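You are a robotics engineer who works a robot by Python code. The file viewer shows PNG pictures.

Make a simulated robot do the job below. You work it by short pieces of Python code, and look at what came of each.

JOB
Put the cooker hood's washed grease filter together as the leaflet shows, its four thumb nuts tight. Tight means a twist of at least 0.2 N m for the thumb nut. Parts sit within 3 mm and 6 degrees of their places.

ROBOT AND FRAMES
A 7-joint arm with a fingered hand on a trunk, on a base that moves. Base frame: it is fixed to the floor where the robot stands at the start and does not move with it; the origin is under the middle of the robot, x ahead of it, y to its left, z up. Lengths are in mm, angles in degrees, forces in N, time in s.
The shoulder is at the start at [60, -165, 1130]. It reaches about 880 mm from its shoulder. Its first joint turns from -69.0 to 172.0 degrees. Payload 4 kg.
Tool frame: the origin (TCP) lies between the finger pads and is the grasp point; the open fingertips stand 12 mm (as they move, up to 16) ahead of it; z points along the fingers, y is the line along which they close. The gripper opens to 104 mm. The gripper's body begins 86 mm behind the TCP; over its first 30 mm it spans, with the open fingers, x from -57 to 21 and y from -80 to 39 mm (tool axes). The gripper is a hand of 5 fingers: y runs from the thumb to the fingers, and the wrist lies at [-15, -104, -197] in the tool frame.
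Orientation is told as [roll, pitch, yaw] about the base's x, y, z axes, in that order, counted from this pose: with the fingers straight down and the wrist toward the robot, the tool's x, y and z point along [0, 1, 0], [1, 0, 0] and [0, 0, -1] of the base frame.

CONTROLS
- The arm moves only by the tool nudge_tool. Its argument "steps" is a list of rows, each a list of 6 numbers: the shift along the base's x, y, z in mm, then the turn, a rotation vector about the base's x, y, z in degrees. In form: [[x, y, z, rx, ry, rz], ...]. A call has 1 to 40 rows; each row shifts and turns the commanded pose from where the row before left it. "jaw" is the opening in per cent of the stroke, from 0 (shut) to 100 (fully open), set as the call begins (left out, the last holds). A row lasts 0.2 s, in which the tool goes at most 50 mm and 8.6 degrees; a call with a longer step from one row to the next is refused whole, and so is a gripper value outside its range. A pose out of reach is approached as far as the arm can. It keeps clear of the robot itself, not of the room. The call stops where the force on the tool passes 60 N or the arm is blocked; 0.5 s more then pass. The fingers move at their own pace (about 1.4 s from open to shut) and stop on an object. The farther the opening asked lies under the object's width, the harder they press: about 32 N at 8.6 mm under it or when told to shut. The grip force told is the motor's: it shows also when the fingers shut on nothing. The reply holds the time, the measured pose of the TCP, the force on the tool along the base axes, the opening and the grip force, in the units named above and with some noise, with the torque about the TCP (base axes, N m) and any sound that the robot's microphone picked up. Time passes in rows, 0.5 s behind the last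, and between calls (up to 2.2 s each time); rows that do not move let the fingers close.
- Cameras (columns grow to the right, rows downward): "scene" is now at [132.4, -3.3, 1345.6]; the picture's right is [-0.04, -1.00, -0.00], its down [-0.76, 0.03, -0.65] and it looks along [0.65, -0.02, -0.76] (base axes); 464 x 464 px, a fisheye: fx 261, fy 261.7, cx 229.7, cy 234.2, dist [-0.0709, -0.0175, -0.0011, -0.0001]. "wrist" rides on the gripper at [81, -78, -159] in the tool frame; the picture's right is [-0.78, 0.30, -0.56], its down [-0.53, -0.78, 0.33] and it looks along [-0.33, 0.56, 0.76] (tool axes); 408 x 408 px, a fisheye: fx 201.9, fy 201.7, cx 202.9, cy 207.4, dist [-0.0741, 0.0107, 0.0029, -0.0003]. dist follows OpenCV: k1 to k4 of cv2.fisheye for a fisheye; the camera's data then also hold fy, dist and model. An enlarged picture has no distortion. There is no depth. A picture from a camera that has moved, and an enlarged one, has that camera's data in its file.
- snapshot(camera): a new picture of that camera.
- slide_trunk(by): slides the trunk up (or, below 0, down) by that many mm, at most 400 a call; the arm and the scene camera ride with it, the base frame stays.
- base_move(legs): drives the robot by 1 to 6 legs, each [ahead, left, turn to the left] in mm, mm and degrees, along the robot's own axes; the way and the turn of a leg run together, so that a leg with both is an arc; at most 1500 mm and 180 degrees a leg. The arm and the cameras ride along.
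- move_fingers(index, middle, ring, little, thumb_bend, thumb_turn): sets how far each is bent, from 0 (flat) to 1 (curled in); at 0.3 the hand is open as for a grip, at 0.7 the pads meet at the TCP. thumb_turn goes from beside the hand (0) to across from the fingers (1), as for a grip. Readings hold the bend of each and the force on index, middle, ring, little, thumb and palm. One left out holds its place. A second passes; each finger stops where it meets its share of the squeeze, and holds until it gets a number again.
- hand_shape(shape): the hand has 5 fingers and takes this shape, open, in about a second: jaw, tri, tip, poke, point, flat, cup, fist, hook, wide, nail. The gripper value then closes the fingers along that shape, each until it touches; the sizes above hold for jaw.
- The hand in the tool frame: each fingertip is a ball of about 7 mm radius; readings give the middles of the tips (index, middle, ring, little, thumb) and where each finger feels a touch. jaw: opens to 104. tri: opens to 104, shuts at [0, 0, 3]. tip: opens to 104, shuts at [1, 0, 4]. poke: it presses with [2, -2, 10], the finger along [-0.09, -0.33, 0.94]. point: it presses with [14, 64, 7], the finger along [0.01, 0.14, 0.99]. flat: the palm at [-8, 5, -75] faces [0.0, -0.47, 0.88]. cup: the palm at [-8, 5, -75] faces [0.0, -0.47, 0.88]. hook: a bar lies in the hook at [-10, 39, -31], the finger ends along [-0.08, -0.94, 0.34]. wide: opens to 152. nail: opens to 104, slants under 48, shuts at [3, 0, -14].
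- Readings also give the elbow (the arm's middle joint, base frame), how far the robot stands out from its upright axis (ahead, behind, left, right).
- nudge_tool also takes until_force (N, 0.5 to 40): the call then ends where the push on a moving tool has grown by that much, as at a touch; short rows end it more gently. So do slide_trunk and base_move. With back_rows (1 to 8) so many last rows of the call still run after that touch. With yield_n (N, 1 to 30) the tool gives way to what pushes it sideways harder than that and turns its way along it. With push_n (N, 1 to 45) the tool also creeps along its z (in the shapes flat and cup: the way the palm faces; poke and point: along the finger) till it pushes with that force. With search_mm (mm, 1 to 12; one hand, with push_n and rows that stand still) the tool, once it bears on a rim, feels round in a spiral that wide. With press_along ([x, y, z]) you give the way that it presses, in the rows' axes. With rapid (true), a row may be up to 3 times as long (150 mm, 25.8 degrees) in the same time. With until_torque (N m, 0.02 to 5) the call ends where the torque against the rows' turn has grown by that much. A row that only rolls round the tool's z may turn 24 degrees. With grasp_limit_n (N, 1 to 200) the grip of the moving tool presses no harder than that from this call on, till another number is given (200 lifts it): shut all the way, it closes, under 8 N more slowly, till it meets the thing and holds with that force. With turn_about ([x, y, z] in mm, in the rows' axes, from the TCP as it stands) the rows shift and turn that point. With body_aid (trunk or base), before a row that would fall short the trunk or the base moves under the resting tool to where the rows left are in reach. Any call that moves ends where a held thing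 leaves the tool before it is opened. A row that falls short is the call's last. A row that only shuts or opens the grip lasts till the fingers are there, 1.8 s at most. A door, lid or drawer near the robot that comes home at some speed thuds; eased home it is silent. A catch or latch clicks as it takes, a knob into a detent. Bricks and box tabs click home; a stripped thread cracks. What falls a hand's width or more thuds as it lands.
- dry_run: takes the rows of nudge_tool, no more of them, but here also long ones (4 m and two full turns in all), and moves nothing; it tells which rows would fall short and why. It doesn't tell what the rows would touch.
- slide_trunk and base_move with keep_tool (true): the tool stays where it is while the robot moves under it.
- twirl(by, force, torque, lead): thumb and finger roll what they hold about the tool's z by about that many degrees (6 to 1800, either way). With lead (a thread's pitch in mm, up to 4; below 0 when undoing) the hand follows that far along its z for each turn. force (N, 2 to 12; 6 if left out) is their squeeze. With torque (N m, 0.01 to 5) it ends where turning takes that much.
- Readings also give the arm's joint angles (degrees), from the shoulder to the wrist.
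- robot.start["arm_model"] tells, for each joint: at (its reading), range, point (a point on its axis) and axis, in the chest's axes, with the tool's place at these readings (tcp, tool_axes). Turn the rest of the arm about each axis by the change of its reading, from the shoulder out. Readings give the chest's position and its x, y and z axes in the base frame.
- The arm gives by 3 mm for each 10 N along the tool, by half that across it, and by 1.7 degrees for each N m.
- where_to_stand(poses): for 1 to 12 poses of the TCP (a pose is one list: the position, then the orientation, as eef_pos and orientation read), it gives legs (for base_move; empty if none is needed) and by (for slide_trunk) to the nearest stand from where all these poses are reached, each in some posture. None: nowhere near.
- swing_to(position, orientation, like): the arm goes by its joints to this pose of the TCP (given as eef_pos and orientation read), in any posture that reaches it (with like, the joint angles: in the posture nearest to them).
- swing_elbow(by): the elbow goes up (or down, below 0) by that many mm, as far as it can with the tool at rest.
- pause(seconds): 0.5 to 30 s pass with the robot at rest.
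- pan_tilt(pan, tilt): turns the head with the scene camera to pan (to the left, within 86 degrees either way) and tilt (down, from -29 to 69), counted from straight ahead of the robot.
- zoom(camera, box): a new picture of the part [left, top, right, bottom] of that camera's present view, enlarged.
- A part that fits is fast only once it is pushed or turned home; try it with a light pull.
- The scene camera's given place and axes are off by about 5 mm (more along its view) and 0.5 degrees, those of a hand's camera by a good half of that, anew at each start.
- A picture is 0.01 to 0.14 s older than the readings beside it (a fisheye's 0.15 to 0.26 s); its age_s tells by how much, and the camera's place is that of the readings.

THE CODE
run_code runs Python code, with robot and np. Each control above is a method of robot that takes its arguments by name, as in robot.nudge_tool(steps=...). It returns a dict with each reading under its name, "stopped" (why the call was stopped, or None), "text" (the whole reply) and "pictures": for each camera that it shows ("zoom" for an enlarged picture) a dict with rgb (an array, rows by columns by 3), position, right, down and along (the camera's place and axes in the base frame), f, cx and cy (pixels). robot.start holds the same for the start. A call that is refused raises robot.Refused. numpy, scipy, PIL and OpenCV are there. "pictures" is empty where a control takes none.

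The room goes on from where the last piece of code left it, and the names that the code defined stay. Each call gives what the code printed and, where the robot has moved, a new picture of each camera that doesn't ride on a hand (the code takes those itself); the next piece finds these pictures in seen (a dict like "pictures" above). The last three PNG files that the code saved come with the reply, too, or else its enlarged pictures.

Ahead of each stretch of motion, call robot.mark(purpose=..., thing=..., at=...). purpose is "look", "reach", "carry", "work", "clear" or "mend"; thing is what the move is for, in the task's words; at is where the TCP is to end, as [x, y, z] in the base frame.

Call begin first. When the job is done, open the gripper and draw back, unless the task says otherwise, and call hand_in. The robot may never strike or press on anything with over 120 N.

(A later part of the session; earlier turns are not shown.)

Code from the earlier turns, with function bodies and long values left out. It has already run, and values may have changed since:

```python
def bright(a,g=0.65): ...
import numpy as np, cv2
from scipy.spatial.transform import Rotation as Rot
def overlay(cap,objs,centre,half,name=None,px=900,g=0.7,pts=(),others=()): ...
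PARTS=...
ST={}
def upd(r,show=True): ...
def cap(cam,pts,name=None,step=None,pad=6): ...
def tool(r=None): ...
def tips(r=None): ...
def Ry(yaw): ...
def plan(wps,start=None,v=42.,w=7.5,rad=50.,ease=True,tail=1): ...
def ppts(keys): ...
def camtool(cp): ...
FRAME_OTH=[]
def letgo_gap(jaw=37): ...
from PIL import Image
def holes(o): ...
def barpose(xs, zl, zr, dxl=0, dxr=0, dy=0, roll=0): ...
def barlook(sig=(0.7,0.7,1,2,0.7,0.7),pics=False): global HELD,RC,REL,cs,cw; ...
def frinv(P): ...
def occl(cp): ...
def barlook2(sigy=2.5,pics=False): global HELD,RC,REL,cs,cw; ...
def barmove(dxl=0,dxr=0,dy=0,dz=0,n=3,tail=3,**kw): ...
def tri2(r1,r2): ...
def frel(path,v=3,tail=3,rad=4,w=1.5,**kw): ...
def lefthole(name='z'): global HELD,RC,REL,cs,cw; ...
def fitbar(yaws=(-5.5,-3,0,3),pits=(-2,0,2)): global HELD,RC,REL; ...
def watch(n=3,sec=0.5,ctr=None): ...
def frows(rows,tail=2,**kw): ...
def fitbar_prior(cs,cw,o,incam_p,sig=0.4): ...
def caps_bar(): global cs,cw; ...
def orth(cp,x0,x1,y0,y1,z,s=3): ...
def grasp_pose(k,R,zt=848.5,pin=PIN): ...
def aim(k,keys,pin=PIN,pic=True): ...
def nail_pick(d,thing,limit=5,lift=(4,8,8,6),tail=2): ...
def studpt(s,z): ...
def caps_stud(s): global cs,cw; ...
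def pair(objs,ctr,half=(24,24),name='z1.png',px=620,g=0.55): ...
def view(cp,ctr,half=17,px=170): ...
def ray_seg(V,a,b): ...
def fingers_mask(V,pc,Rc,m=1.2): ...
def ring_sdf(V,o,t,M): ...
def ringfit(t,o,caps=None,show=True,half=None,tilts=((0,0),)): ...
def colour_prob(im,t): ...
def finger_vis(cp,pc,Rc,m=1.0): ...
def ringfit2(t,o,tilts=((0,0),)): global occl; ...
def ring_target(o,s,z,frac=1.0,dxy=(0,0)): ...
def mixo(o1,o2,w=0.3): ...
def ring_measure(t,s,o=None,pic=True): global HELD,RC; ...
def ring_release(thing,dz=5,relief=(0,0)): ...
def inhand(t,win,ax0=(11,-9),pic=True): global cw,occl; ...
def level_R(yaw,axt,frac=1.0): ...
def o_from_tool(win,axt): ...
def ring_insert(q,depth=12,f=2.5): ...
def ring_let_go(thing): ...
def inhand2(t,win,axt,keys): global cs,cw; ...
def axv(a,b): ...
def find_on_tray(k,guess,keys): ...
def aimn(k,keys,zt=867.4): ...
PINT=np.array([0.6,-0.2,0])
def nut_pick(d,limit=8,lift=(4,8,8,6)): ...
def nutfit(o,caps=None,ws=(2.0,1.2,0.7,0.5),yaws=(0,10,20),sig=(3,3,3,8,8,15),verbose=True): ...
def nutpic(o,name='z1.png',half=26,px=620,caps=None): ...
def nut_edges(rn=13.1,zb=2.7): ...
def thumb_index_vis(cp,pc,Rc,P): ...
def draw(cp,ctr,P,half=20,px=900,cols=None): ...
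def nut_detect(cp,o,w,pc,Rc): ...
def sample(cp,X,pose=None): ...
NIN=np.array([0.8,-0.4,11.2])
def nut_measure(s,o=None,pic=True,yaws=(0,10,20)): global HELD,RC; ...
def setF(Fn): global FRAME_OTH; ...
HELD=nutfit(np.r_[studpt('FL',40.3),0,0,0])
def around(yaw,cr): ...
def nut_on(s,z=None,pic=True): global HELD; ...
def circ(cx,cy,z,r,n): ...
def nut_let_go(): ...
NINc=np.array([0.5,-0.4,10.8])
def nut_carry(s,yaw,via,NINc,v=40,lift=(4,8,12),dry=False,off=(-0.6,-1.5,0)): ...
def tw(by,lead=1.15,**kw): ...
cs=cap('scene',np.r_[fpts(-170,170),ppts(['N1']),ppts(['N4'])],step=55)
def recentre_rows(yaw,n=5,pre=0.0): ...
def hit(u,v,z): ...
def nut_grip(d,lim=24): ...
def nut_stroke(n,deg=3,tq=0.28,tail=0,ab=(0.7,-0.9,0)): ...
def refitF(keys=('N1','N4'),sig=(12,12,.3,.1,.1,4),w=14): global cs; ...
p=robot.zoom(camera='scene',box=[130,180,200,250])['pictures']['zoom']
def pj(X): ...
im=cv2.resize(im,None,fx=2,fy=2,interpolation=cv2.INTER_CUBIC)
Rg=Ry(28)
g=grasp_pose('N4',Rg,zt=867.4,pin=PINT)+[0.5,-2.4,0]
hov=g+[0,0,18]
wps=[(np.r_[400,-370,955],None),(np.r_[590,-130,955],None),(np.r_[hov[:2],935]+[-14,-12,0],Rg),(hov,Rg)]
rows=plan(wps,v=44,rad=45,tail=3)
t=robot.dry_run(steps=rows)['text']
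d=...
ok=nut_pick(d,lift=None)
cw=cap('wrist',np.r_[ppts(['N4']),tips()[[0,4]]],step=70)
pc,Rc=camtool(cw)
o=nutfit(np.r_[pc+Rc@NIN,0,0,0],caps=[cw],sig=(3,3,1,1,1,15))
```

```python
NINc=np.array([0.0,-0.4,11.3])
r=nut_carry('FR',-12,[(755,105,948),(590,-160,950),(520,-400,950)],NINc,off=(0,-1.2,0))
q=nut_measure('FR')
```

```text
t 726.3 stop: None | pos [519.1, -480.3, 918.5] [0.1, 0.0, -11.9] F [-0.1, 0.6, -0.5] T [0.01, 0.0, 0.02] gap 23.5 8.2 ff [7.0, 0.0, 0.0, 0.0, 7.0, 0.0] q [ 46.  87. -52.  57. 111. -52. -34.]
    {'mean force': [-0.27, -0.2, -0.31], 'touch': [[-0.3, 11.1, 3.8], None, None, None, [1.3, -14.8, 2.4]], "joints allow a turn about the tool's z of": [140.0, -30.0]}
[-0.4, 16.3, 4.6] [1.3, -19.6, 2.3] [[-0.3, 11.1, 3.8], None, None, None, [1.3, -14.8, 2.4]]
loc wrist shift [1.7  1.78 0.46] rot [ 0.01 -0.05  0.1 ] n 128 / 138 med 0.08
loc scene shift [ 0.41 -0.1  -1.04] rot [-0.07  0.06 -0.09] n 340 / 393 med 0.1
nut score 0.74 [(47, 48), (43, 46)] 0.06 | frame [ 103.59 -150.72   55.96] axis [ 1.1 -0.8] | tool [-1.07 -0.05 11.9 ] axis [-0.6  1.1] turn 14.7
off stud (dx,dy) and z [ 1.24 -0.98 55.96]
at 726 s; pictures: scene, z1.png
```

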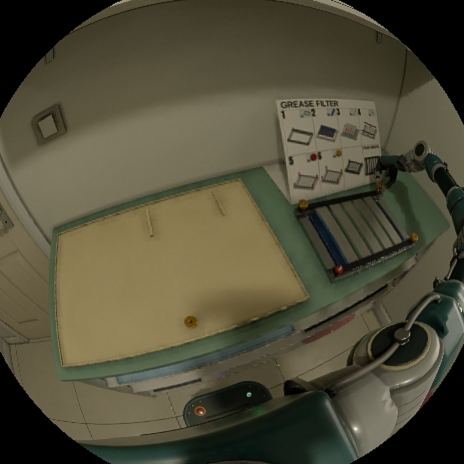

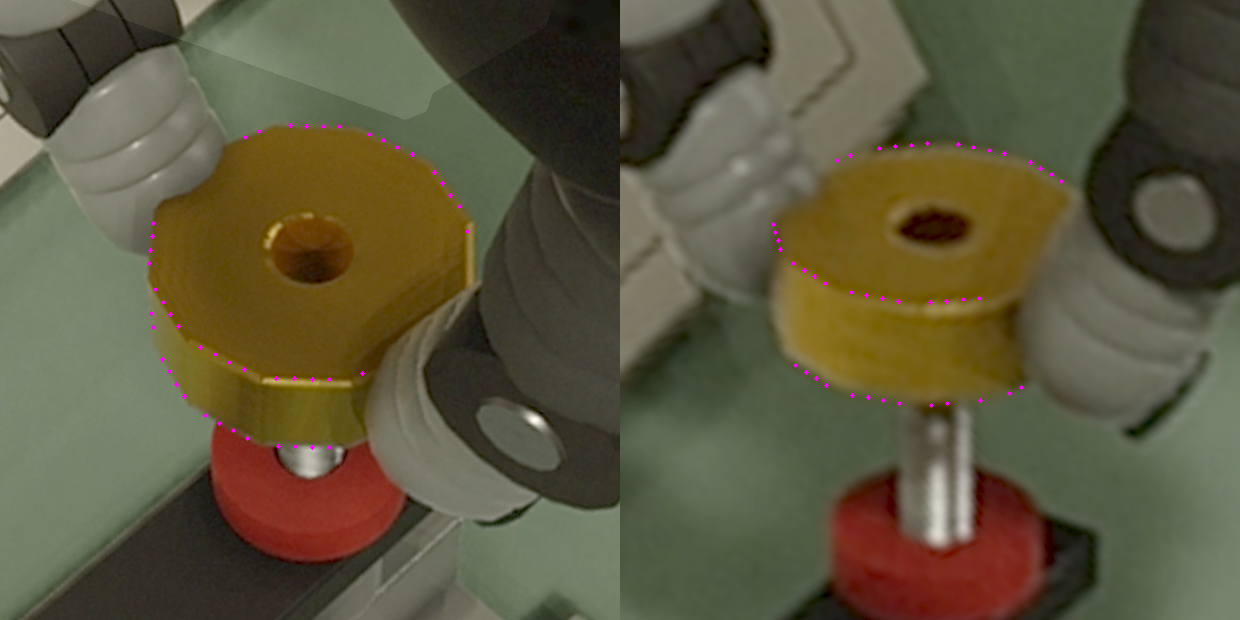

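```python
robot.mark(purpose='carry',thing='thumb nut',at=np.round(tool()[0]+[-1,1.2,-12],1).tolist())
r=frows([(-q[0],-q[1],-0.3),(0,0,-1)]+[(0,0,-1.2)]*11,tail=0,until_force=2.5)
print(r['fingertips'][0],r['fingertips'][4],r.get('touch'))
q=nut_measure('FR','prev')
overlay(cs,[PARTS['F']]+list(FRAME_OTH),studpt('FR',30),(45,35),'z2.png',900)
```

```text
t 729.2 stop: None | pos [518.2, -478.9, 907.3] [0.1, -0.1, -11.9] F [0.6, -0.7, 1.4] T [-0.03, 0.0, -0.03] gap 22.7 8.0 ff [6.5, 0.0, 0.0, 0.0, 5.8, 0.0] q [ 44.  87. -52.  57. 113. -50. -35.]
    {'touch': [[-0.5, 11.6, 3.3], None, None, None, [0.7, -13.1, 2.0]], "joints allow a turn about the tool's z of": [140.0, -30.0]}
[-0.1, 15.0, 2.6] [0.1, -17.9, 2.3] [[-0.5, 11.6, 3.3], None, None, None, [0.7, -13.1, 2.0]]
loc wrist shift [ 1.42  1.12 -0.98] rot [-0.   -0.05  0.06] n 121 / 131 med 0.07
loc scene shift [-0.22 -0.33 -0.3 ] rot [-0.04 -0.01 -0.04] n 341 / 393 med 0.11
nut score 0.77 [(45, 45), (42, 43)] 0.06 | frame [ 102.47 -149.99   43.99] axis [1.7 0.9] | tool [-1.23 -0.38 10.74] axis [1.  1.8] turn 12.9
off stud (dx,dy) and z [ 0.12 -0.25 43.99]
at 729 s; pictures: scene, z1.png, z2.png
```

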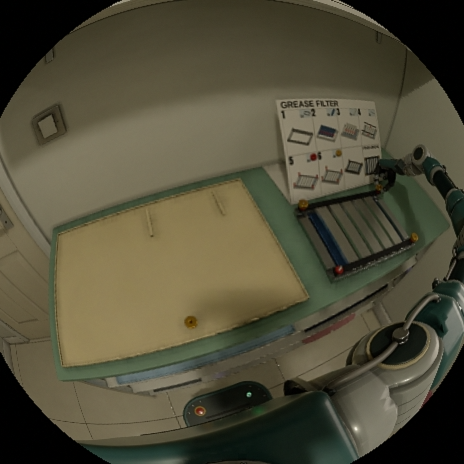

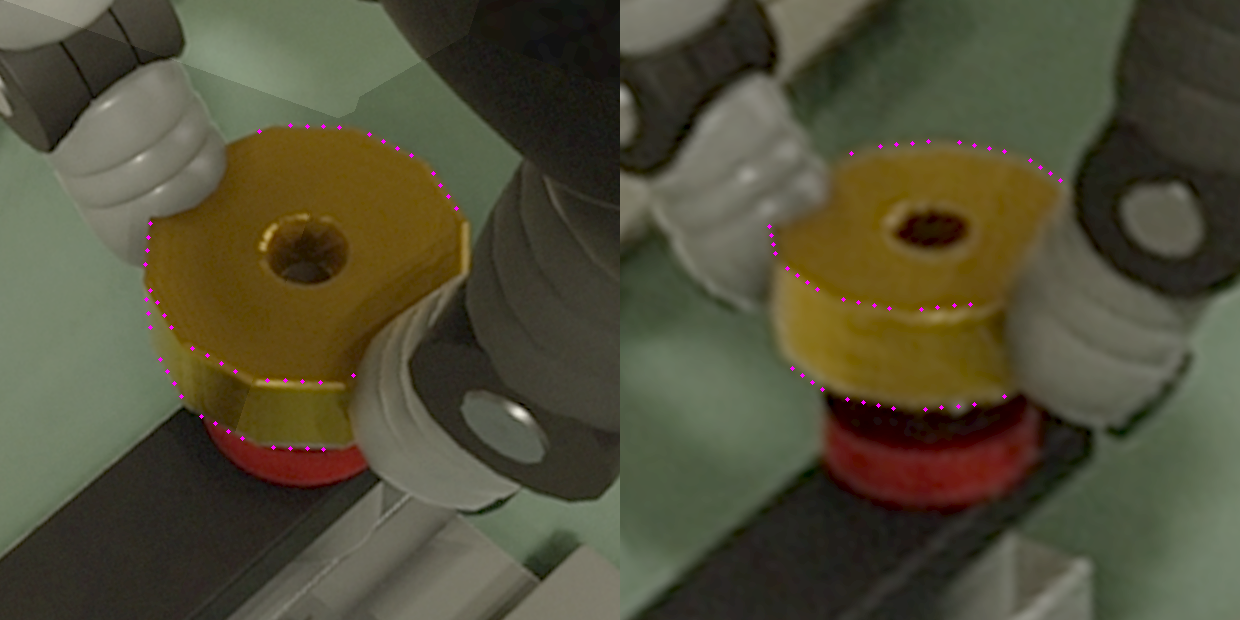

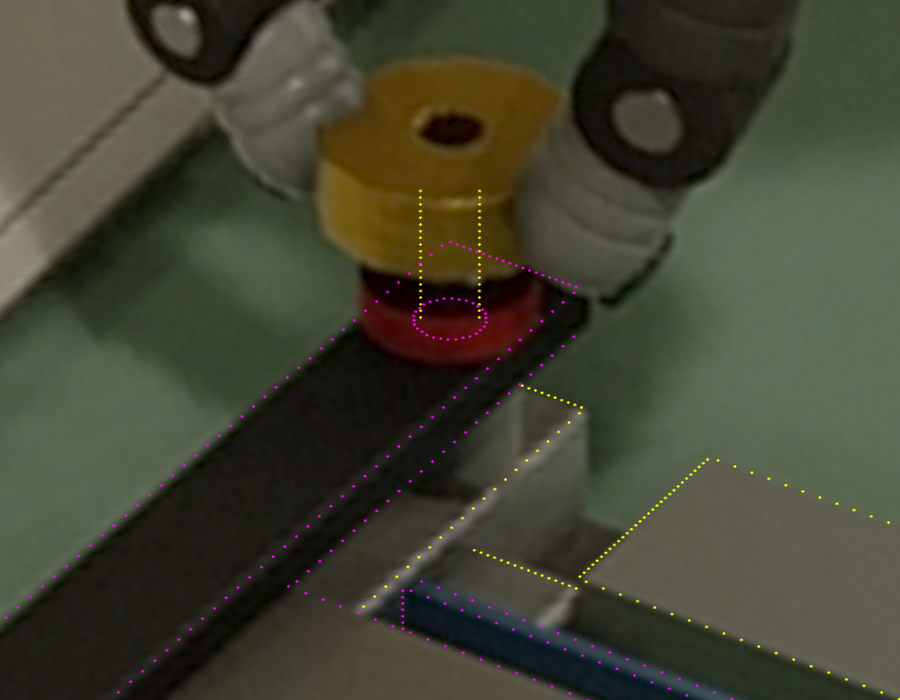

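```python
TC=np.array([0.3,-0.6,11.0])
robot.mark(purpose='work',thing='thumb nut',at=np.round(tool()[0]+[0,0,-3.5],1).tolist())
r=tw(1080,1.15)
d=nut_on('FR',40.7)
```

```text
t 789.2 stop: None | pos [523.2, -477.3, 902.2] [0.3, -0.1, -66.8] F [-0.3, -0.6, 0.3] T [-0.04, 0.03, 0.01] gap 30.1 0.1 ff [0.3, 0.0, 0.0, 0.0, 0.1, 0.0] q [ 43.  87. -51.  75.  59. -58.  58.]
    {'mean force': [1.97, -0.2, -0.45], 'fingers rolled': 1080.0, 'strokes': 26}
['mean force: [1.97, -0.2, -0.45]', 'fingers rolled: 1080.0', 'strokes: 26']
loc wrist shift [ 1.72  1.32 -0.58] rot [ 0.01 -0.05 -0.03] n 153 / 174 med 0.11
loc scene shift [-0.38 -0.14 -0.13] rot [-0.04 -0.02 -0.05] n 350 / 383 med 0.11
nut score 0.72 [(43, 45), (33, 36)] 0.07 | frame [ 102.24 -150.19   40.32] axis [1.2 0.9] | tool [-7.02  2.07 10.01] axis [ 1.9 -0. ] turn 9.1
hand to go [-5.67 -5.35  0.94]
at 789 s; pictures: scene, z1.png
```

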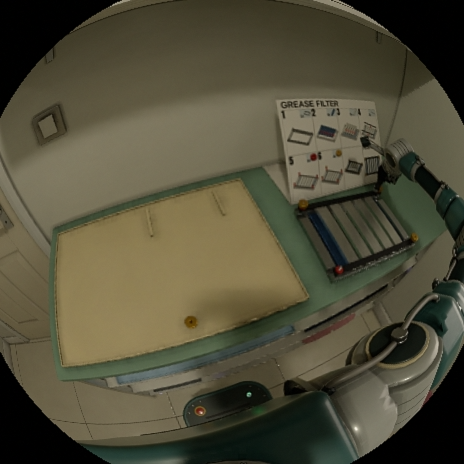

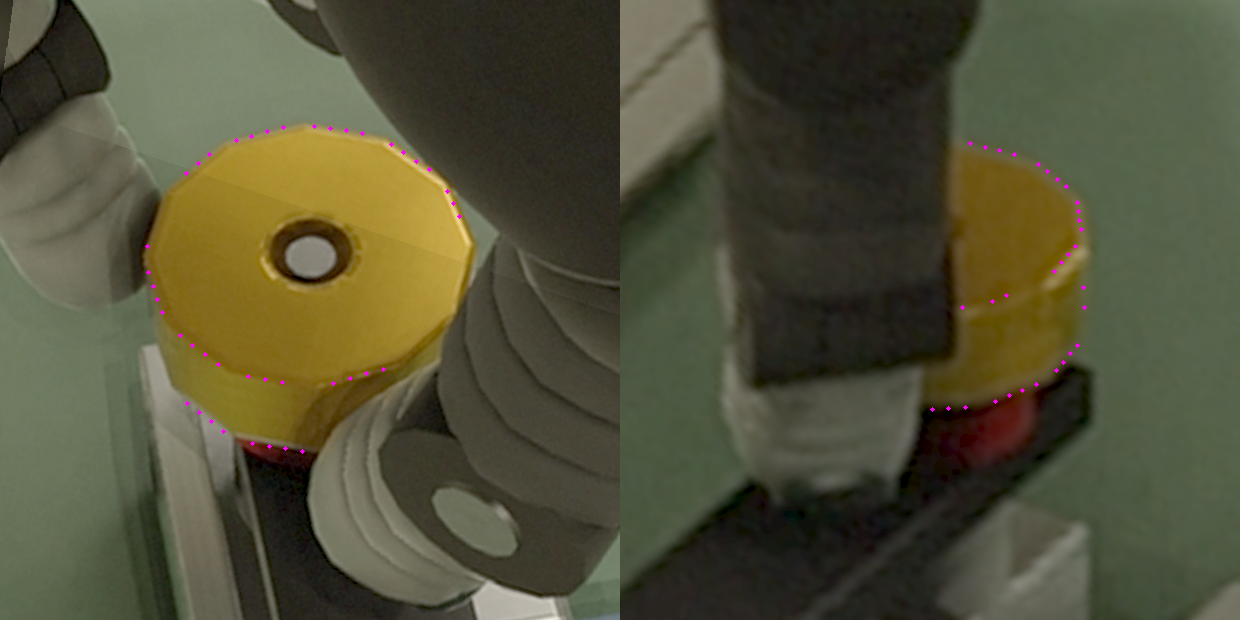

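```python
print(ST['fingertips'],ST.get('touch'))
p,R=tool()
robot.mark(purpose='reach',thing='thumb nut',at=np.round(p+[-5.7,-5.3,0.9],1).tolist())
r=upd(robot.nudge_tool(steps=[[-0.5,-1,5,0,0,0],[-1.5,-1.5,10,0,0,2],[-3.5,-2.8,9,0,0,6]],jaw=37))
r=upd(robot.hand_shape(shape='tri')); print(r['fingertips'],r['bend'])
TC=np.array([-0.7,-0.7,10.6])
d=nut_on('FR',40.2)
```

```text
[[1.0, 18.3, 2.7], [-9.3, -2.1, -58.1], [-24.9, -4.0, -65.6], [-35.5, -5.0, -70.3], [3.7, -18.9, 2.3]] [[-0.5, 11.6, 3.3], None, None, None, [0.7, -13.1, 2.0]]
t 790.3 stop: None | pos [518.2, -481.4, 925.7] [0.3, -0.4, -58.5] F [0.6, 0.1, 0.6] T [-0.01, -0.02, -0.02] gap 37.7 0.0 ff [0.0, 0.0, 0.1, 0.0, 0.0, 0.1] q [ 44.  90. -52.  75.  66. -54.  46.]
    {"joints allow a turn about the tool's z of": [90.0, -70.0]}
t 791.2 stop: None | pos [518.3, -481.6, 925.7] [0.3, -0.2, -58.6] F [-0.1, 0.4, -0.5] T [-0.01, 0.02, 0.02] gap 100.0 0.1 ff [0.0, 0.0, 0.0, 0.1, 0.0, 0.1] q [ 44.  90. -52.  75.  66. -54.  46.]
[[8.1, 57.9, 3.0], [-9.4, 53.7, 4.0], [-25.3, -5.9, -55.7], [-36.3, -7.8, -61.4], [0.5, -58.0, 2.2]] [0.31, 0.34, 0.95, 0.96, 0.3, 0.97]
loc wrist shift [ 1.49  1.92 -0.12] rot [ 0.04 -0.03 -0.03] n 121 / 140 med 0.19
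loc scene shift [ 0.33  0.01 -0.65] rot [-0.04  0.03 -0.05] n 357 / 389 med 0.1
nut score 0.74 [(70, 71), (39, 47)] 0.07 | frame [ 102.2  -149.7    40.52] axis [2. 1.] | tool [ 0.09 -1.62 33.62] axis [2.5 0.9] turn 7.7
hand to go [  0.36   1.19 -23.02]
at 791 s; pictures: scene, z1.png
```

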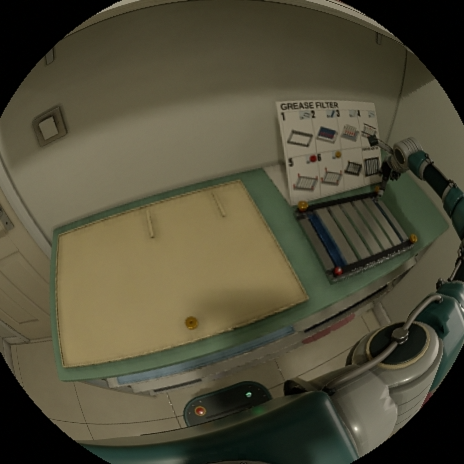

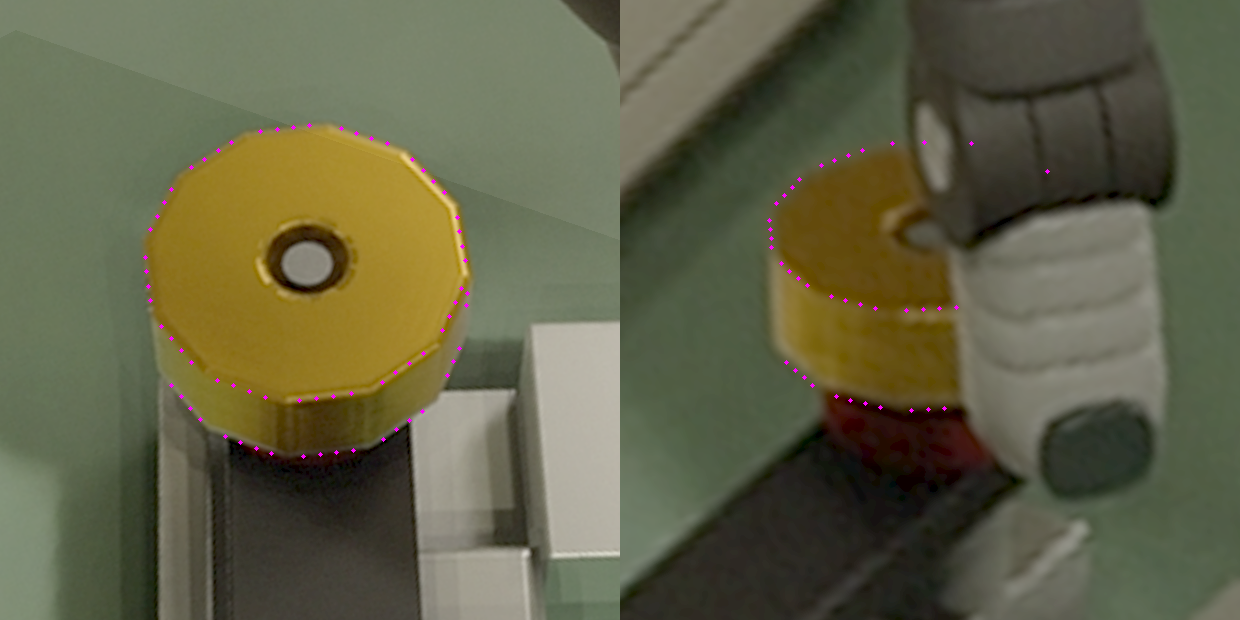

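```python
def tri_down(yaw,n=8):
    pc,Rc=camtool(cw); p,R=tool(); Rn=Ry(yaw)
    g=HELD[:3]-Rn@TC+(p-pc); dp=g-p
    rv=Rot.from_matrix(Rn@R.T).as_rotvec(degrees=True)
    m=max(3,int(np.ceil(np.linalg.norm(rv)/8.0))); n=max(m+1,5)
    wr=np.r_[np.ones(m)/m,np.zeros(n-m)]; wz=np.sin(np.pi*(np.arange(n)+.5)/n); wz/=wz.sum()
    rows=[np.r_[dp[:2]*a,dp[2]*b,rv*a].tolist() for a,b in zip(wr,wz)]+[[0]*6]*3
    return rows,g
rows,g=tri_down(-7); print(np.round(rows,1)); t=robot.dry_run(steps=rows+[[0,0,0,0,0,-7.5]]*8)['text']; print(t)
if t.startswith('every'):
    robot.mark(purpose='reach',thing='thumb nut',at=np.round(g,1).tolist())
    r=upd(robot.nudge_tool(steps=rows,jaw=36)); print(r['fingertips'],r.get('touch'))
    d=nut_on('FR',40.2)
```

```text
[[ 0.   0.3 -0.9 -0.   0.   7.4]
 [ 0.   0.3 -2.5 -0.   0.   7.4]
 [ 0.   0.3 -3.7 -0.   0.   7.4]
 [ 0.   0.3 -4.4 -0.   0.   7.4]
 [ 0.   0.3 -4.4 -0.   0.   7.4]
 [ 0.   0.3 -3.7 -0.   0.   7.4]
 [ 0.   0.3 -2.5 -0.   0.   7.4]
 [ 0.   0.  -0.9 -0.   0.   0. ]
 [ 0.   0.   0.   0.   0.   0. ]
 [ 0.   0.   0.   0.   0.   0. ]
 [ 0.   0.   0.   0.   0.   0. ]]
every row is in reach
fingertips at the last pose, as now bent (base frame): [[548.0, -530.0, 900.0], [531.0, -533.0, 899.0], [492.0, -483.0, 960.0], [481.0, -487.0, 966.0], [495.0, -426.0, 902.0]]
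t 793.7 stop: None | pos [517.6, -479.9, 902.8] [-0.1, -0.2, -7.4] F [0.0, 0.1, 0.3] T [0.01, 0.02, 0.0] gap 38.3 0.1 ff [0.1, 0.1, 0.0, 0.1, 0.0, 0.1] q [ 43.  85. -50.  53. 116. -52. -44.]
    {'mean force': [0.01, -0.05, 0.08], "joints allow a turn about the tool's z of": [140.0, -20.0]}
[[8.6, 26.0, 4.4], [-8.5, 25.6, 3.4], [-25.3, -5.9, -55.7], [-35.1, -7.9, -62.4], [0.1, -26.5, 3.6]] None
loc wrist shift [1.11 1.92 0.1 ] rot [0.01 0.01 0.02] n 86 / 96 med 0.09
loc scene shift [ 0.37  0.03 -0.38] rot [-0.07  0.03 -0.05] n 340 / 392 med 0.1
nut score 0.79 [(70, 70), (64, 68)] 0.06 | frame [ 102.41 -149.84   40.44] axis [1.4 0.2] | tool [-0.45 -0.62 10.06] axis [0.1 1.6] turn 7.6
hand to go [0.1  0.24 0.54]
at 794 s; pictures: scene, z1.png
```

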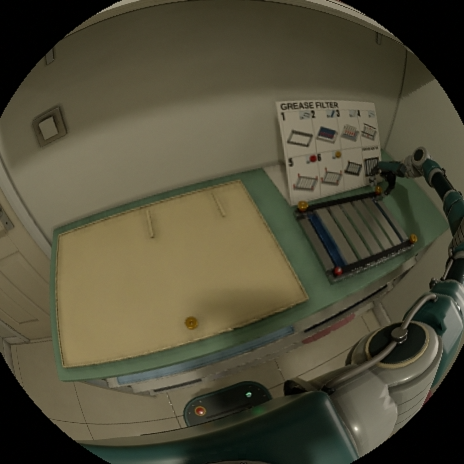

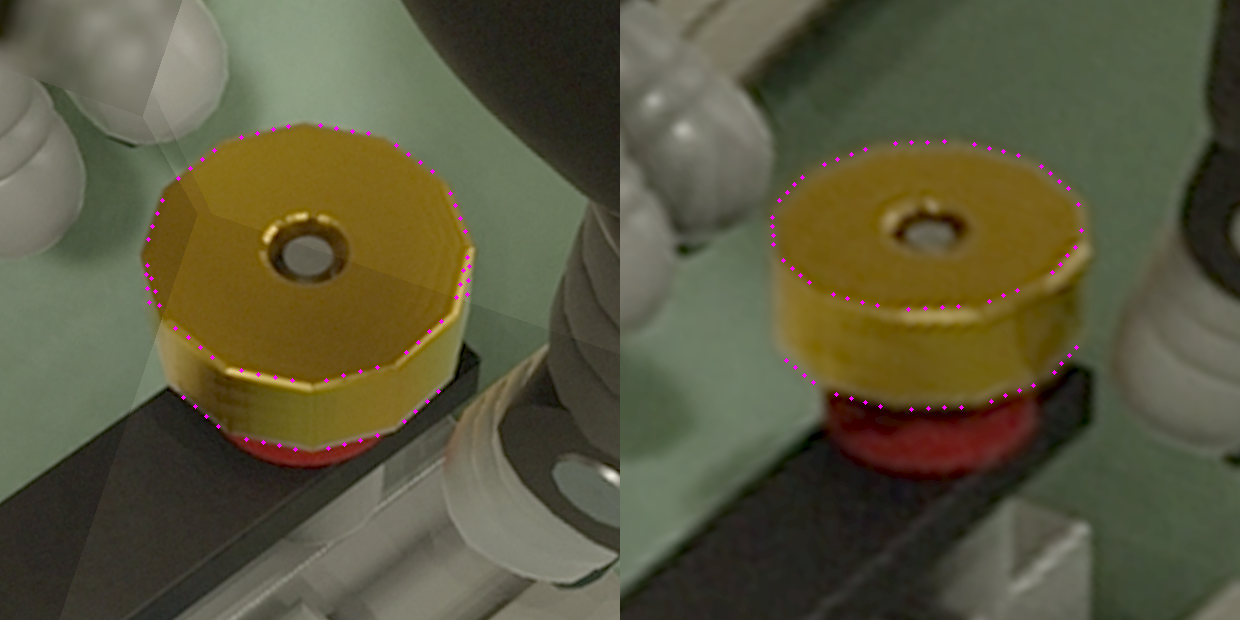

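```python
r=nut_grip(np.zeros(3),lim=30); print(r['fingertips'][1])
if min(r['finger forces'][0],r['finger forces'][1],r['finger forces'][4])>4 and r['finger_gap']>12:
    r=nut_stroke(20,3,0.3,tail=2,ab=(-1.0,-0.8,0)); print(r['fingertips'][1])
    d=nut_on('FR',40.2)
```

```text
t 796.3 stop: None | pos [518.4, -478.2, 901.2] [0.0, 0.0, -7.1] F [-1.4, 2.2, 0.6] T [0.06, -0.01, 0.06] gap 13.3 30.1 ff [16.2, 11.9, 0.0, 0.1, 25.6, 0.0] q [ 43.  85. -50.  53. 116. -52. -44.]
    {'mean force': [0.1, 0.71, 0.01], 'touch': [[6.6, 9.0, 3.9], [-11.3, 6.9, 1.5], None, None, [0.3, -11.9, 2.2]], "joints allow a turn about the tool's z of": [140.0, -20.0]}
[8.7, 11.4, 3.8] [0.7, -16.9, 2.8] [[6.6, 9.0, 3.9], [-11.3, 6.9, 1.5], None, None, [0.3, -11.9, 2.2]]
[-14.9, 9.8, 2.1]
t 801.3 stop: None | pos [515.6, -482.8, 904.2] [-0.3, 0.0, -67.4] F [-4.8, -3.2, 0.2] T [-0.09, -0.02, -0.08] gap 10.4 30.0 ff [18.4, 10.1, 0.1, 0.1, 28.2, 0.2] q [ 41.  88. -50.  75.  59. -58.  58.]
    {'mean force': [-3.38, -2.98, 0.18], 'touch': [[10.8, 9.8, 5.4], [-5.4, 6.2, 3.5], None, None, [1.5, -14.1, 3.9]], "joints allow a turn about the tool's z of": [80.0, -80.0]}
[11.7, 14.3, 4.9] [1.3, -17.6, 2.5] [[10.8, 9.8, 5.4], [-5.4, 6.2, 3.5], None, None, [1.5, -14.1, 3.9]]
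[-8.8, 10.7, 3.7]
loc wrist shift [-0.04  0.73 -1.99] rot [ 0.13 -0.11 -0.06] n 165 / 182 med 0.16
loc scene shift [ 1.    0.14 -0.62] rot [-0.03  0.1   0.08] n 352 / 383 med 0.09
nut score 0.76 [(48, 50), (24, 27)] 0.07 | frame [ 102.38 -149.8    40.71] axis [0.1 2.1] | tool [ 5.03 -0.52 10.14] axis [ 1.2 -1.7] turn 25.3
hand to go [5.36 2.06 0.44]
at 801 s; pictures: scene, z1.png
```

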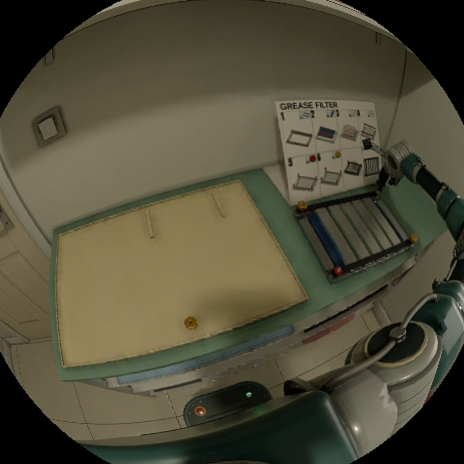

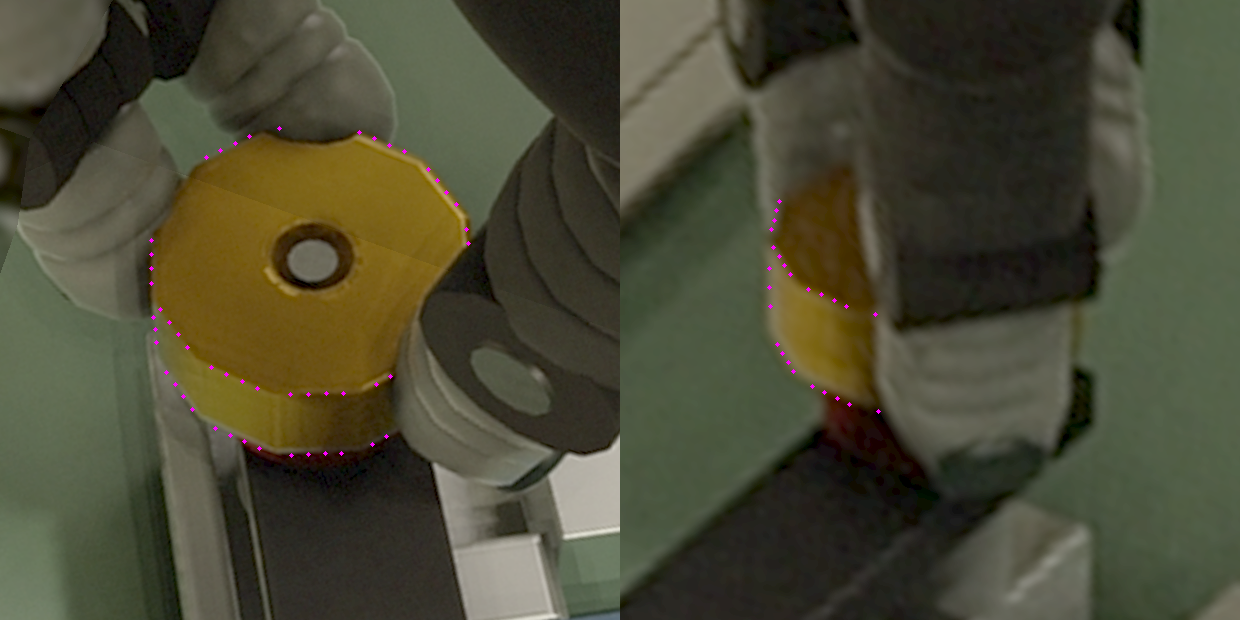

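```python
p=robot.zoom(camera='scene',box=[265,85,395,215])['pictures']['zoom']
Image.fromarray(cv2.resize(bright(p['rgb'],0.7),None,fx=2,fy=2,interpolation=cv2.INTER_CUBIC)).save('z1.png')
Fn=refitF(keys=('N1',),w=6); print(Fn,PARTS['F'][1])
```

```text
loc scene shift [ 0.06  0.04 -0.25] rot [-0.01 -0.    0.  ] n 48 / 48 med 0.17
(array([ 453.79, -308.16,  852.26,    0.06,   -0.04,  -12.75]), np.float64(0.7529733158917993))
(array([ 453.64, -308.07,  852.55,    0.08,   -0.05,  -12.74]), array([0.09, 0.15, 0.18, 0.03, 0.03, 0.02]), [(353, 397, 0.1)])
[ 453.64 -308.07  852.      0.      0.    -12.74] [ 452.96 -308.76  852.      0.      0.    -12.88]
at 801 s; pictures: z1.png
```

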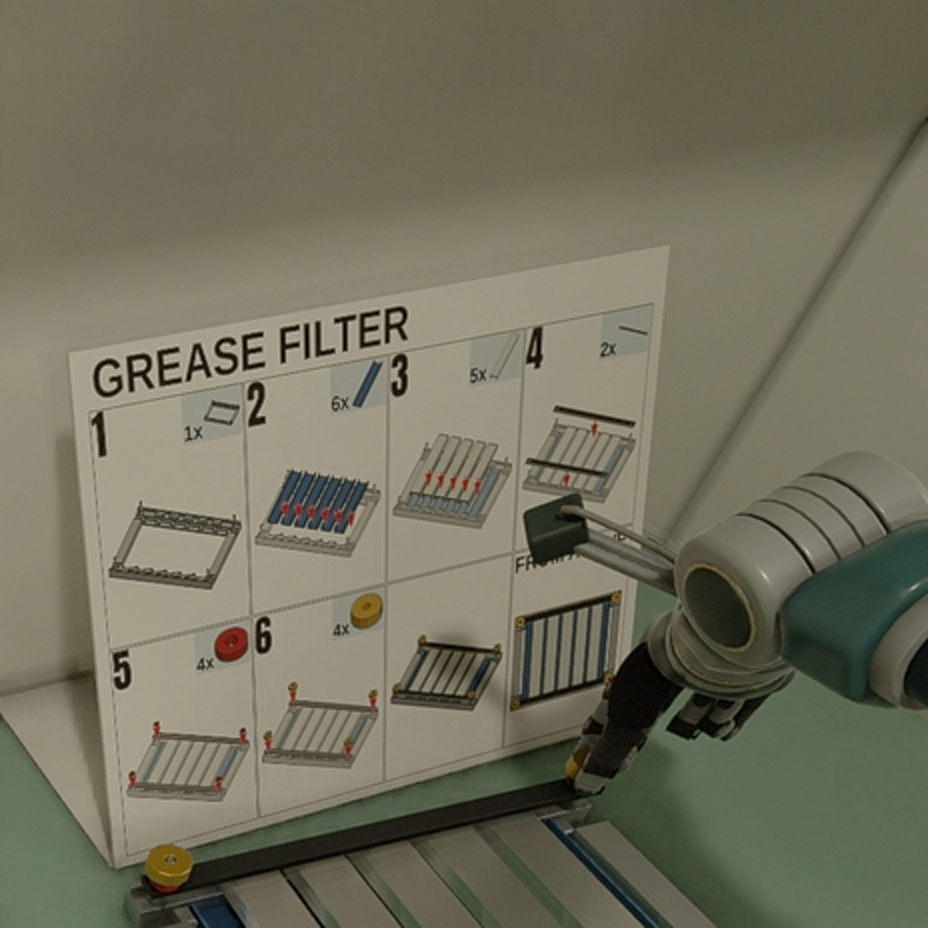

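```python
c0=np.array(p['position']); sc=p['rgb'].shape[1]/928
ray=lambda u,v: np.array(p['along'])+np.array(p['right'])*(u*sc-p['cx'])/p['f']+np.array(p['down'])*(v*sc-p['cy'])/p['f']
A=(lambda d_:c0+d_*(852-c0[2])/d_[2])(ray(115,868)); B=(lambda d_:c0+d_*(852-c0[2])/d_[2])(ray(503,762))
e=(B-A)/np.linalg.norm(B-A); print(A,B,e)
d_=ray(68,352); t=((A-c0)@e)/(d_@e); TL=c0+d_*t; up=TL-A; print('top left',TL,'len',np.linalg.norm(up),'lean',np.degrees(np.arccos(up[2]/np.linalg.norm(up))))
nL=np.cross(e,up); nL/=np.linalg.norm(nL); nL*=np.sign((c0-A)@nL); LEAF=(A,nL)
d_=ray(670,245); TR=c0+d_*((A-c0)@nL)/(d_@nL); print('top right',TR)
pp=studpt('FR',51)
for yaw in(-60,-80,-100,-120):
    R_=Ry(yaw); print(yaw,[round(float((pp+R_@np.array(v)-A)@nL),0) for v in([81,-78,-159],[-15,-104,-197],[24,-68,-60],[24,40,-40])])
```

```text
[ 629.51 -196.    852.  ] [ 577.67 -503.28  852.  ] [-0.17 -0.99  0.  ]
top left [ 784.07 -222.08 1111.4 ] len 303.0729716861664 lean 31.141746262982196
top right [ 715.49 -639.96 1114.55]
-60 [151.0, 248.0, 132.0, 62.0]
-80 [119.0, 223.0, 110.0, 69.0]
-100 [92.0, 193.0, 89.0, 80.0]
-120 [73.0, 162.0, 71.0, 93.0]
at 801 s; pictures: none, as the robot has not moved
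```

```python
setF(Fn); d=nut_on('FR',40.3,pic=False)
def wind_back(yaw,d,jaw=36):
    p,R=tool(); Rn=Ry(yaw); rv=Rot.from_matrix(Rn@R.T).as_rotvec(degrees=True)
    d=np.array(d)+R@TC-Rn@TC; m=int(np.ceil(np.linalg.norm(rv)/8.4)); wt=np.r_[[.3,.3,.2,.2],np.zeros(m-4)]
    robot.mark(purpose='work',thing='thumb nut',at=np.round(p+d,1).tolist())
    rows=[[0]*6]+[np.r_[d*a,rv/m].tolist() for a in wt]+[[0]*6]*2
    r=upd(robot.nudge_tool(steps=rows,jaw=jaw)); return r
r=wind_back(3,d*np.array([.6,.6,0]))
d=nut_on('FR',40.2)
```

```text
loc wrist shift [ 1.41  1.09 -2.35] rot [ 0.03 -0.09 -0.15] n 157 / 184 med 0.13
loc scene shift [ 0.63  0.46 -0.56] rot [-0.04  0.03 -0.03] n 352 / 382 med 0.09
nut score 0.76 [(51, 53), (25, 27)] 0.07 | frame [ 102.36 -149.96   40.45] axis [0.8 1.7] | tool [ 5.09 -0.71 10.05] axis [ 1.3 -1.1] turn 24.7
hand to go [5.33 2.25 0.52]
t 806.8 stop: None | pos [520.7, -478.2, 903.9] [0.2, 0.0, 3.3] F [-0.3, -0.8, -0.5] T [-0.03, -0.02, 0.01] gap 37.7 0.0 ff [0.0, 0.1, 0.1, 0.1, 0.0, 0.1] q [ 46.  80. -44.  44. 114. -64. -57.]
    {'mean force': [-0.02, 0.14, 0.01], "joints allow a turn about the tool's z of": [150.0, -10.0]}
loc wrist shift [0.87 2.08 0.1 ] rot [0.01 0.01 0.04] n 89 / 98 med 0.06
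loc scene shift [ 0.72  0.66 -0.03] rot [-0.03  0.05  0.06] n 338 / 392 med 0.09
nut score 0.83 [(71, 71), (70, 71)] 0.06 | frame [ 102.14 -149.56   40.7 ] axis [1.4 0.4] | tool [-0.54 -1.69 10.78] axis [0.1 1.4] turn 9.6
hand to go [-1.    0.11 -0.18]
at 807 s; pictures: scene, z1.png
```

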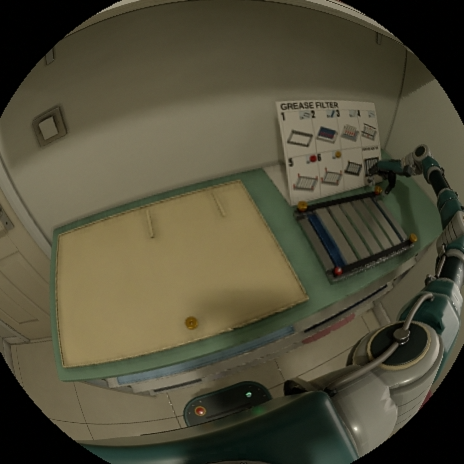

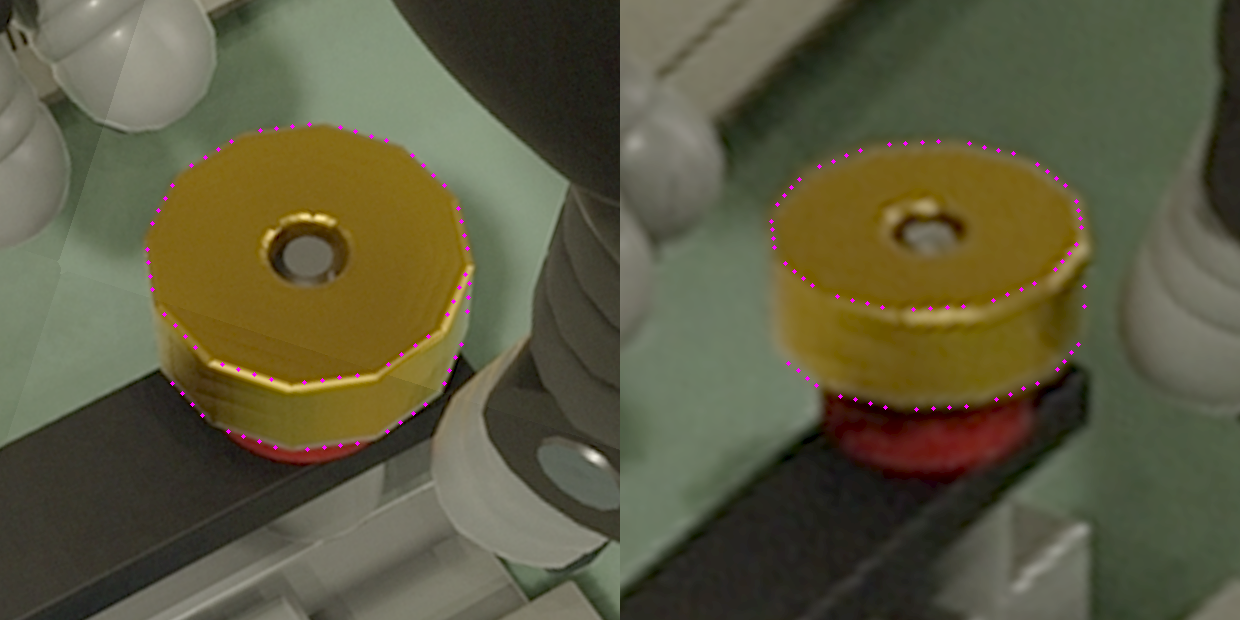

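```python
TC=np.array([-0.3,-0.7,10.6])
r=nut_grip(np.array([-0.8,-0.2,-0.3]),lim=12); print(r['fingertips'][1])
if min(r['finger forces'][0],r['finger forces'][1],r['finger forces'][4])>2 and r['finger_gap']>12:
    r=nut_stroke(16,6,0.11,tail=2,ab=(-0.3,-0.7,0)); print(r['fingertips'][1])
    d=nut_on('FR',40.2)
```

```text
t 808.7 stop: None | pos [520.5, -479.1, 905.0] [0.2, -0.1, 3.3] F [0.3, 2.1, 1.0] T [0.0, -0.02, -0.03] gap 17.1 8.4 ff [5.3, 3.1, 0.0, 0.0, 7.8, 0.1] q [ 45.  80. -43.  44. 114. -64. -57.]
    {'mean force': [0.62, 0.69, 0.58], 'touch': [[6.0, 8.6, 3.7], [-7.0, 10.4, 4.3], None, None, [0.5, -13.7, 2.8]], "joints allow a turn about the tool's z of": [150.0, -10.0]}
[9.2, 12.8, 4.0] [0.0, -19.8, 2.3] [[6.0, 8.6, 3.7], [-7.0, 10.4, 4.3], None, None, [0.5, -13.7, 2.8]]
[-9.4, 16.1, 3.6]
t 810.1 stop: stopped in row 5: the torque grew by the amount asked; the commanded pose is now the measured one | pos [521.1, -478.4, 903.1] [0.5, 0.2, -16.6] F [-1.3, 2.4, 0.7] T [0.01, -0.02, 0.1] gap 16.0 12.1 ff [10.2, 5.1, 0.0, 0.0, 12.5, 0.0] q [ 38.  88. -47.  59. 110. -47. -28.]
    {'touch': [[6.4, 10.1, 3.1], [-7.5, 11.2, 2.5], None, None, [-1.0, -13.2, 2.3]], "joints allow a turn about the tool's z of": [130.0, -30.0], 'stopped in row 5': 'the torque grew by the amount asked; the commanded pose is now the measured one'}
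[10.1, 12.2, 3.7] [-1.6, -18.3, 2.5] [[6.4, 10.1, 3.1], [-7.5, 11.2, 2.5], None, None, [-1.0, -13.2, 2.3]]
[-8.6, 16.3, 3.1]
loc wrist shift [ 1.55  2.69 -0.14] rot [-0.04  0.14  0.3 ] n 116 / 130 med 0.13
loc scene shift [0.85 1.39 0.16] rot [-0.04  0.06  0.01] n 334 / 392 med 0.1
nut score 0.75 [(40, 43), (40, 45)] 0.07 | frame [ 102.41 -149.42   40.73] axis [1.  0.4] | tool [-2.27 -0.08 11.2 ] axis [1.1 1. ] turn 0.1
hand to go [ 0.02 -2.06 -0.62]
at 810 s; pictures: scene, z1.png
```

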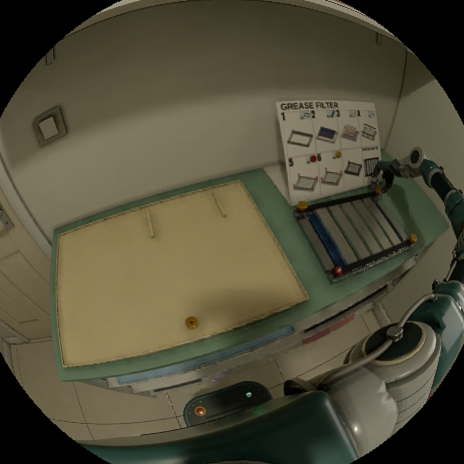

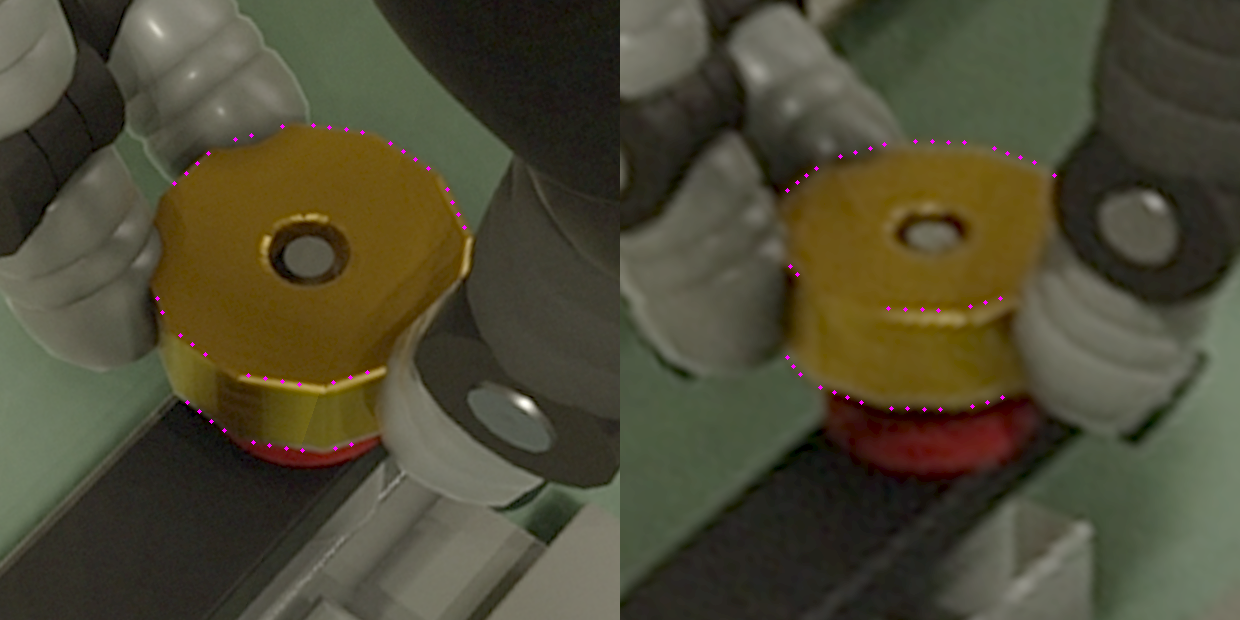

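```python
R=tool()[1]
robot.mark(purpose='work',thing='thumb nut',at=np.round(tool()[0],1).tolist())
r=upd(robot.nudge_tool(steps=[[0,-0.15,-0.02,0,0,-1]]*2+[[0,-0.1,-0.01,0,0,-3]]*7+[[0]*6]*2,turn_about=(R@np.array([-1.8,-0.5,0])).tolist(),until_torque=0.22,jaw=0,grasp_limit_n=26)); print(r['fingertips'],r.get('touch'))
d=nut_on('FR',40.4)
```

```text
t 812.6 stop: None | pos [519.4, -478.8, 902.8] [0.6, 0.1, -39.6] F [-1.1, 1.9, 0.7] T [0.0, -0.03, 0.1] gap 13.8 25.9 ff [14.7, 9.5, 0.1, 0.1, 23.7, 0.1] q [ 36.  91. -49.  70.  86. -42.  16.]
    {'mean force': [-0.91, 3.06, -0.04], 'touch': [[6.4, 10.5, 3.9], [-6.5, 10.8, 3.6], None, None, [0.7, -12.8, 3.4]], "joints allow a turn about the tool's z of": [110.0, -50.0]}
[[10.1, 12.2, 3.7], [-9.7, 15.2, 3.2], [-25.0, -3.8, -65.9], [-36.4, -5.8, -70.7], [0.6, -17.4, 2.4]] [[6.4, 10.5, 3.9], [-6.5, 10.8, 3.6], None, None, [0.7, -12.8, 3.4]]
loc wrist shift [ 1.97  3.1  -0.28] rot [ 0.03 -0.01  0.01] n 119 / 133 med 0.1
loc scene shift [ 1.63  1.28 -0.42] rot [-0.07  0.07 -0.02] n 341 / 387 med 0.09
nut score 0.77 [(37, 39), (28, 31)] 0.06 | frame [ 102.11 -149.78   40.37] axis [2.5 1.2] | tool [-2.33 -0.26 10.85] axis [2.8 1.6] turn 1.7
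hand to go [-0.95 -1.84 -0.28]
at 813 s; pictures: scene, z1.png
```

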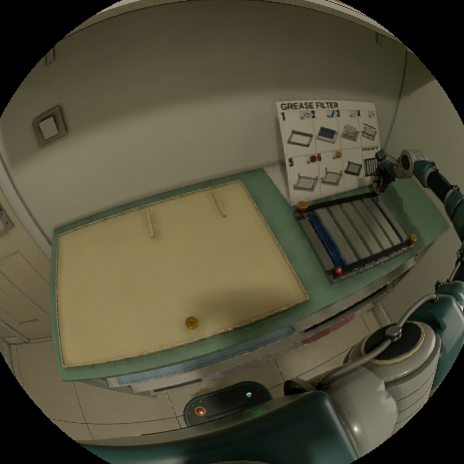

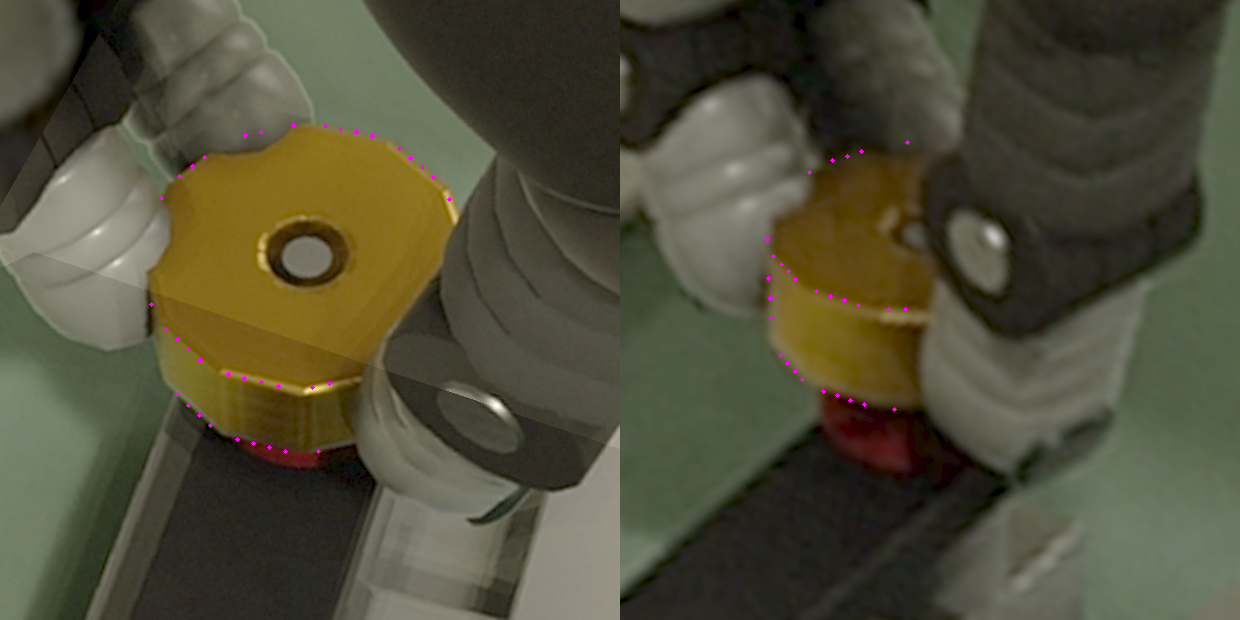

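```python
R=tool()[1]
r=upd(robot.nudge_tool(steps=[[0.05,0,-0.01,0,0,-3.5]]*14+[[0]*6]*2,turn_about=(R@np.array([-2.0,-0.5,0])).tolist(),until_torque=0.22)); print(r['fingertips'],r.get('touch'))
d=nut_on('FR',40.3)
```

```text
t 816.3 stop: stopped in row 13: the held thing left the tool; the commanded pose is now the measured one | pos [522.0, -485.6, 904.7] [0.7, -0.6, -80.0] F [5.2, -8.7, -1.2] T [0.02, -0.02, 0.08] gap 3.9 25.8 ff [27.7, 10.2, 0.0, 0.1, 0.0, 0.0] q [ 40.  83. -45.  73.  51. -68.  70.]
    {'touch': [[8.4, 3.0, 2.1], [-7.2, 4.1, 1.8], None, None, None], "joints allow a turn about the tool's z of": [70.0, -90.0], 'stopped in row 13': 'the held thing left the tool; the commanded pose is now the measured one'}
[[8.9, 3.9, 3.8], [-10.2, 8.0, 2.1], [-25.0, -3.8, -65.9], [-36.4, -5.8, -70.7], [14.9, 3.0, -2.6]] [[8.4, 3.0, 2.1], [-7.2, 4.1, 1.8], None, None, None]
loc wrist shift [ 2.43  1.32 -0.15] rot [-0.16  0.14  0.17] n 133 / 146 med 0.19
loc scene shift [ 1.36 -1.4  -0.36] rot [-0.04  0.02 -0.03] n 345 / 392 med 0.09
nut score 0.58 [(34, 51), (55, 64)] 0.08 | frame [ 102.37 -149.61   40.58] axis [0.6 1.6] | tool [-3.41 -7.63 11.14] axis [ 1.7 -0.7] turn 1.9
hand to go [-4.24  6.29 -0.64]
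at 816 s; pictures: scene, z1.png
```

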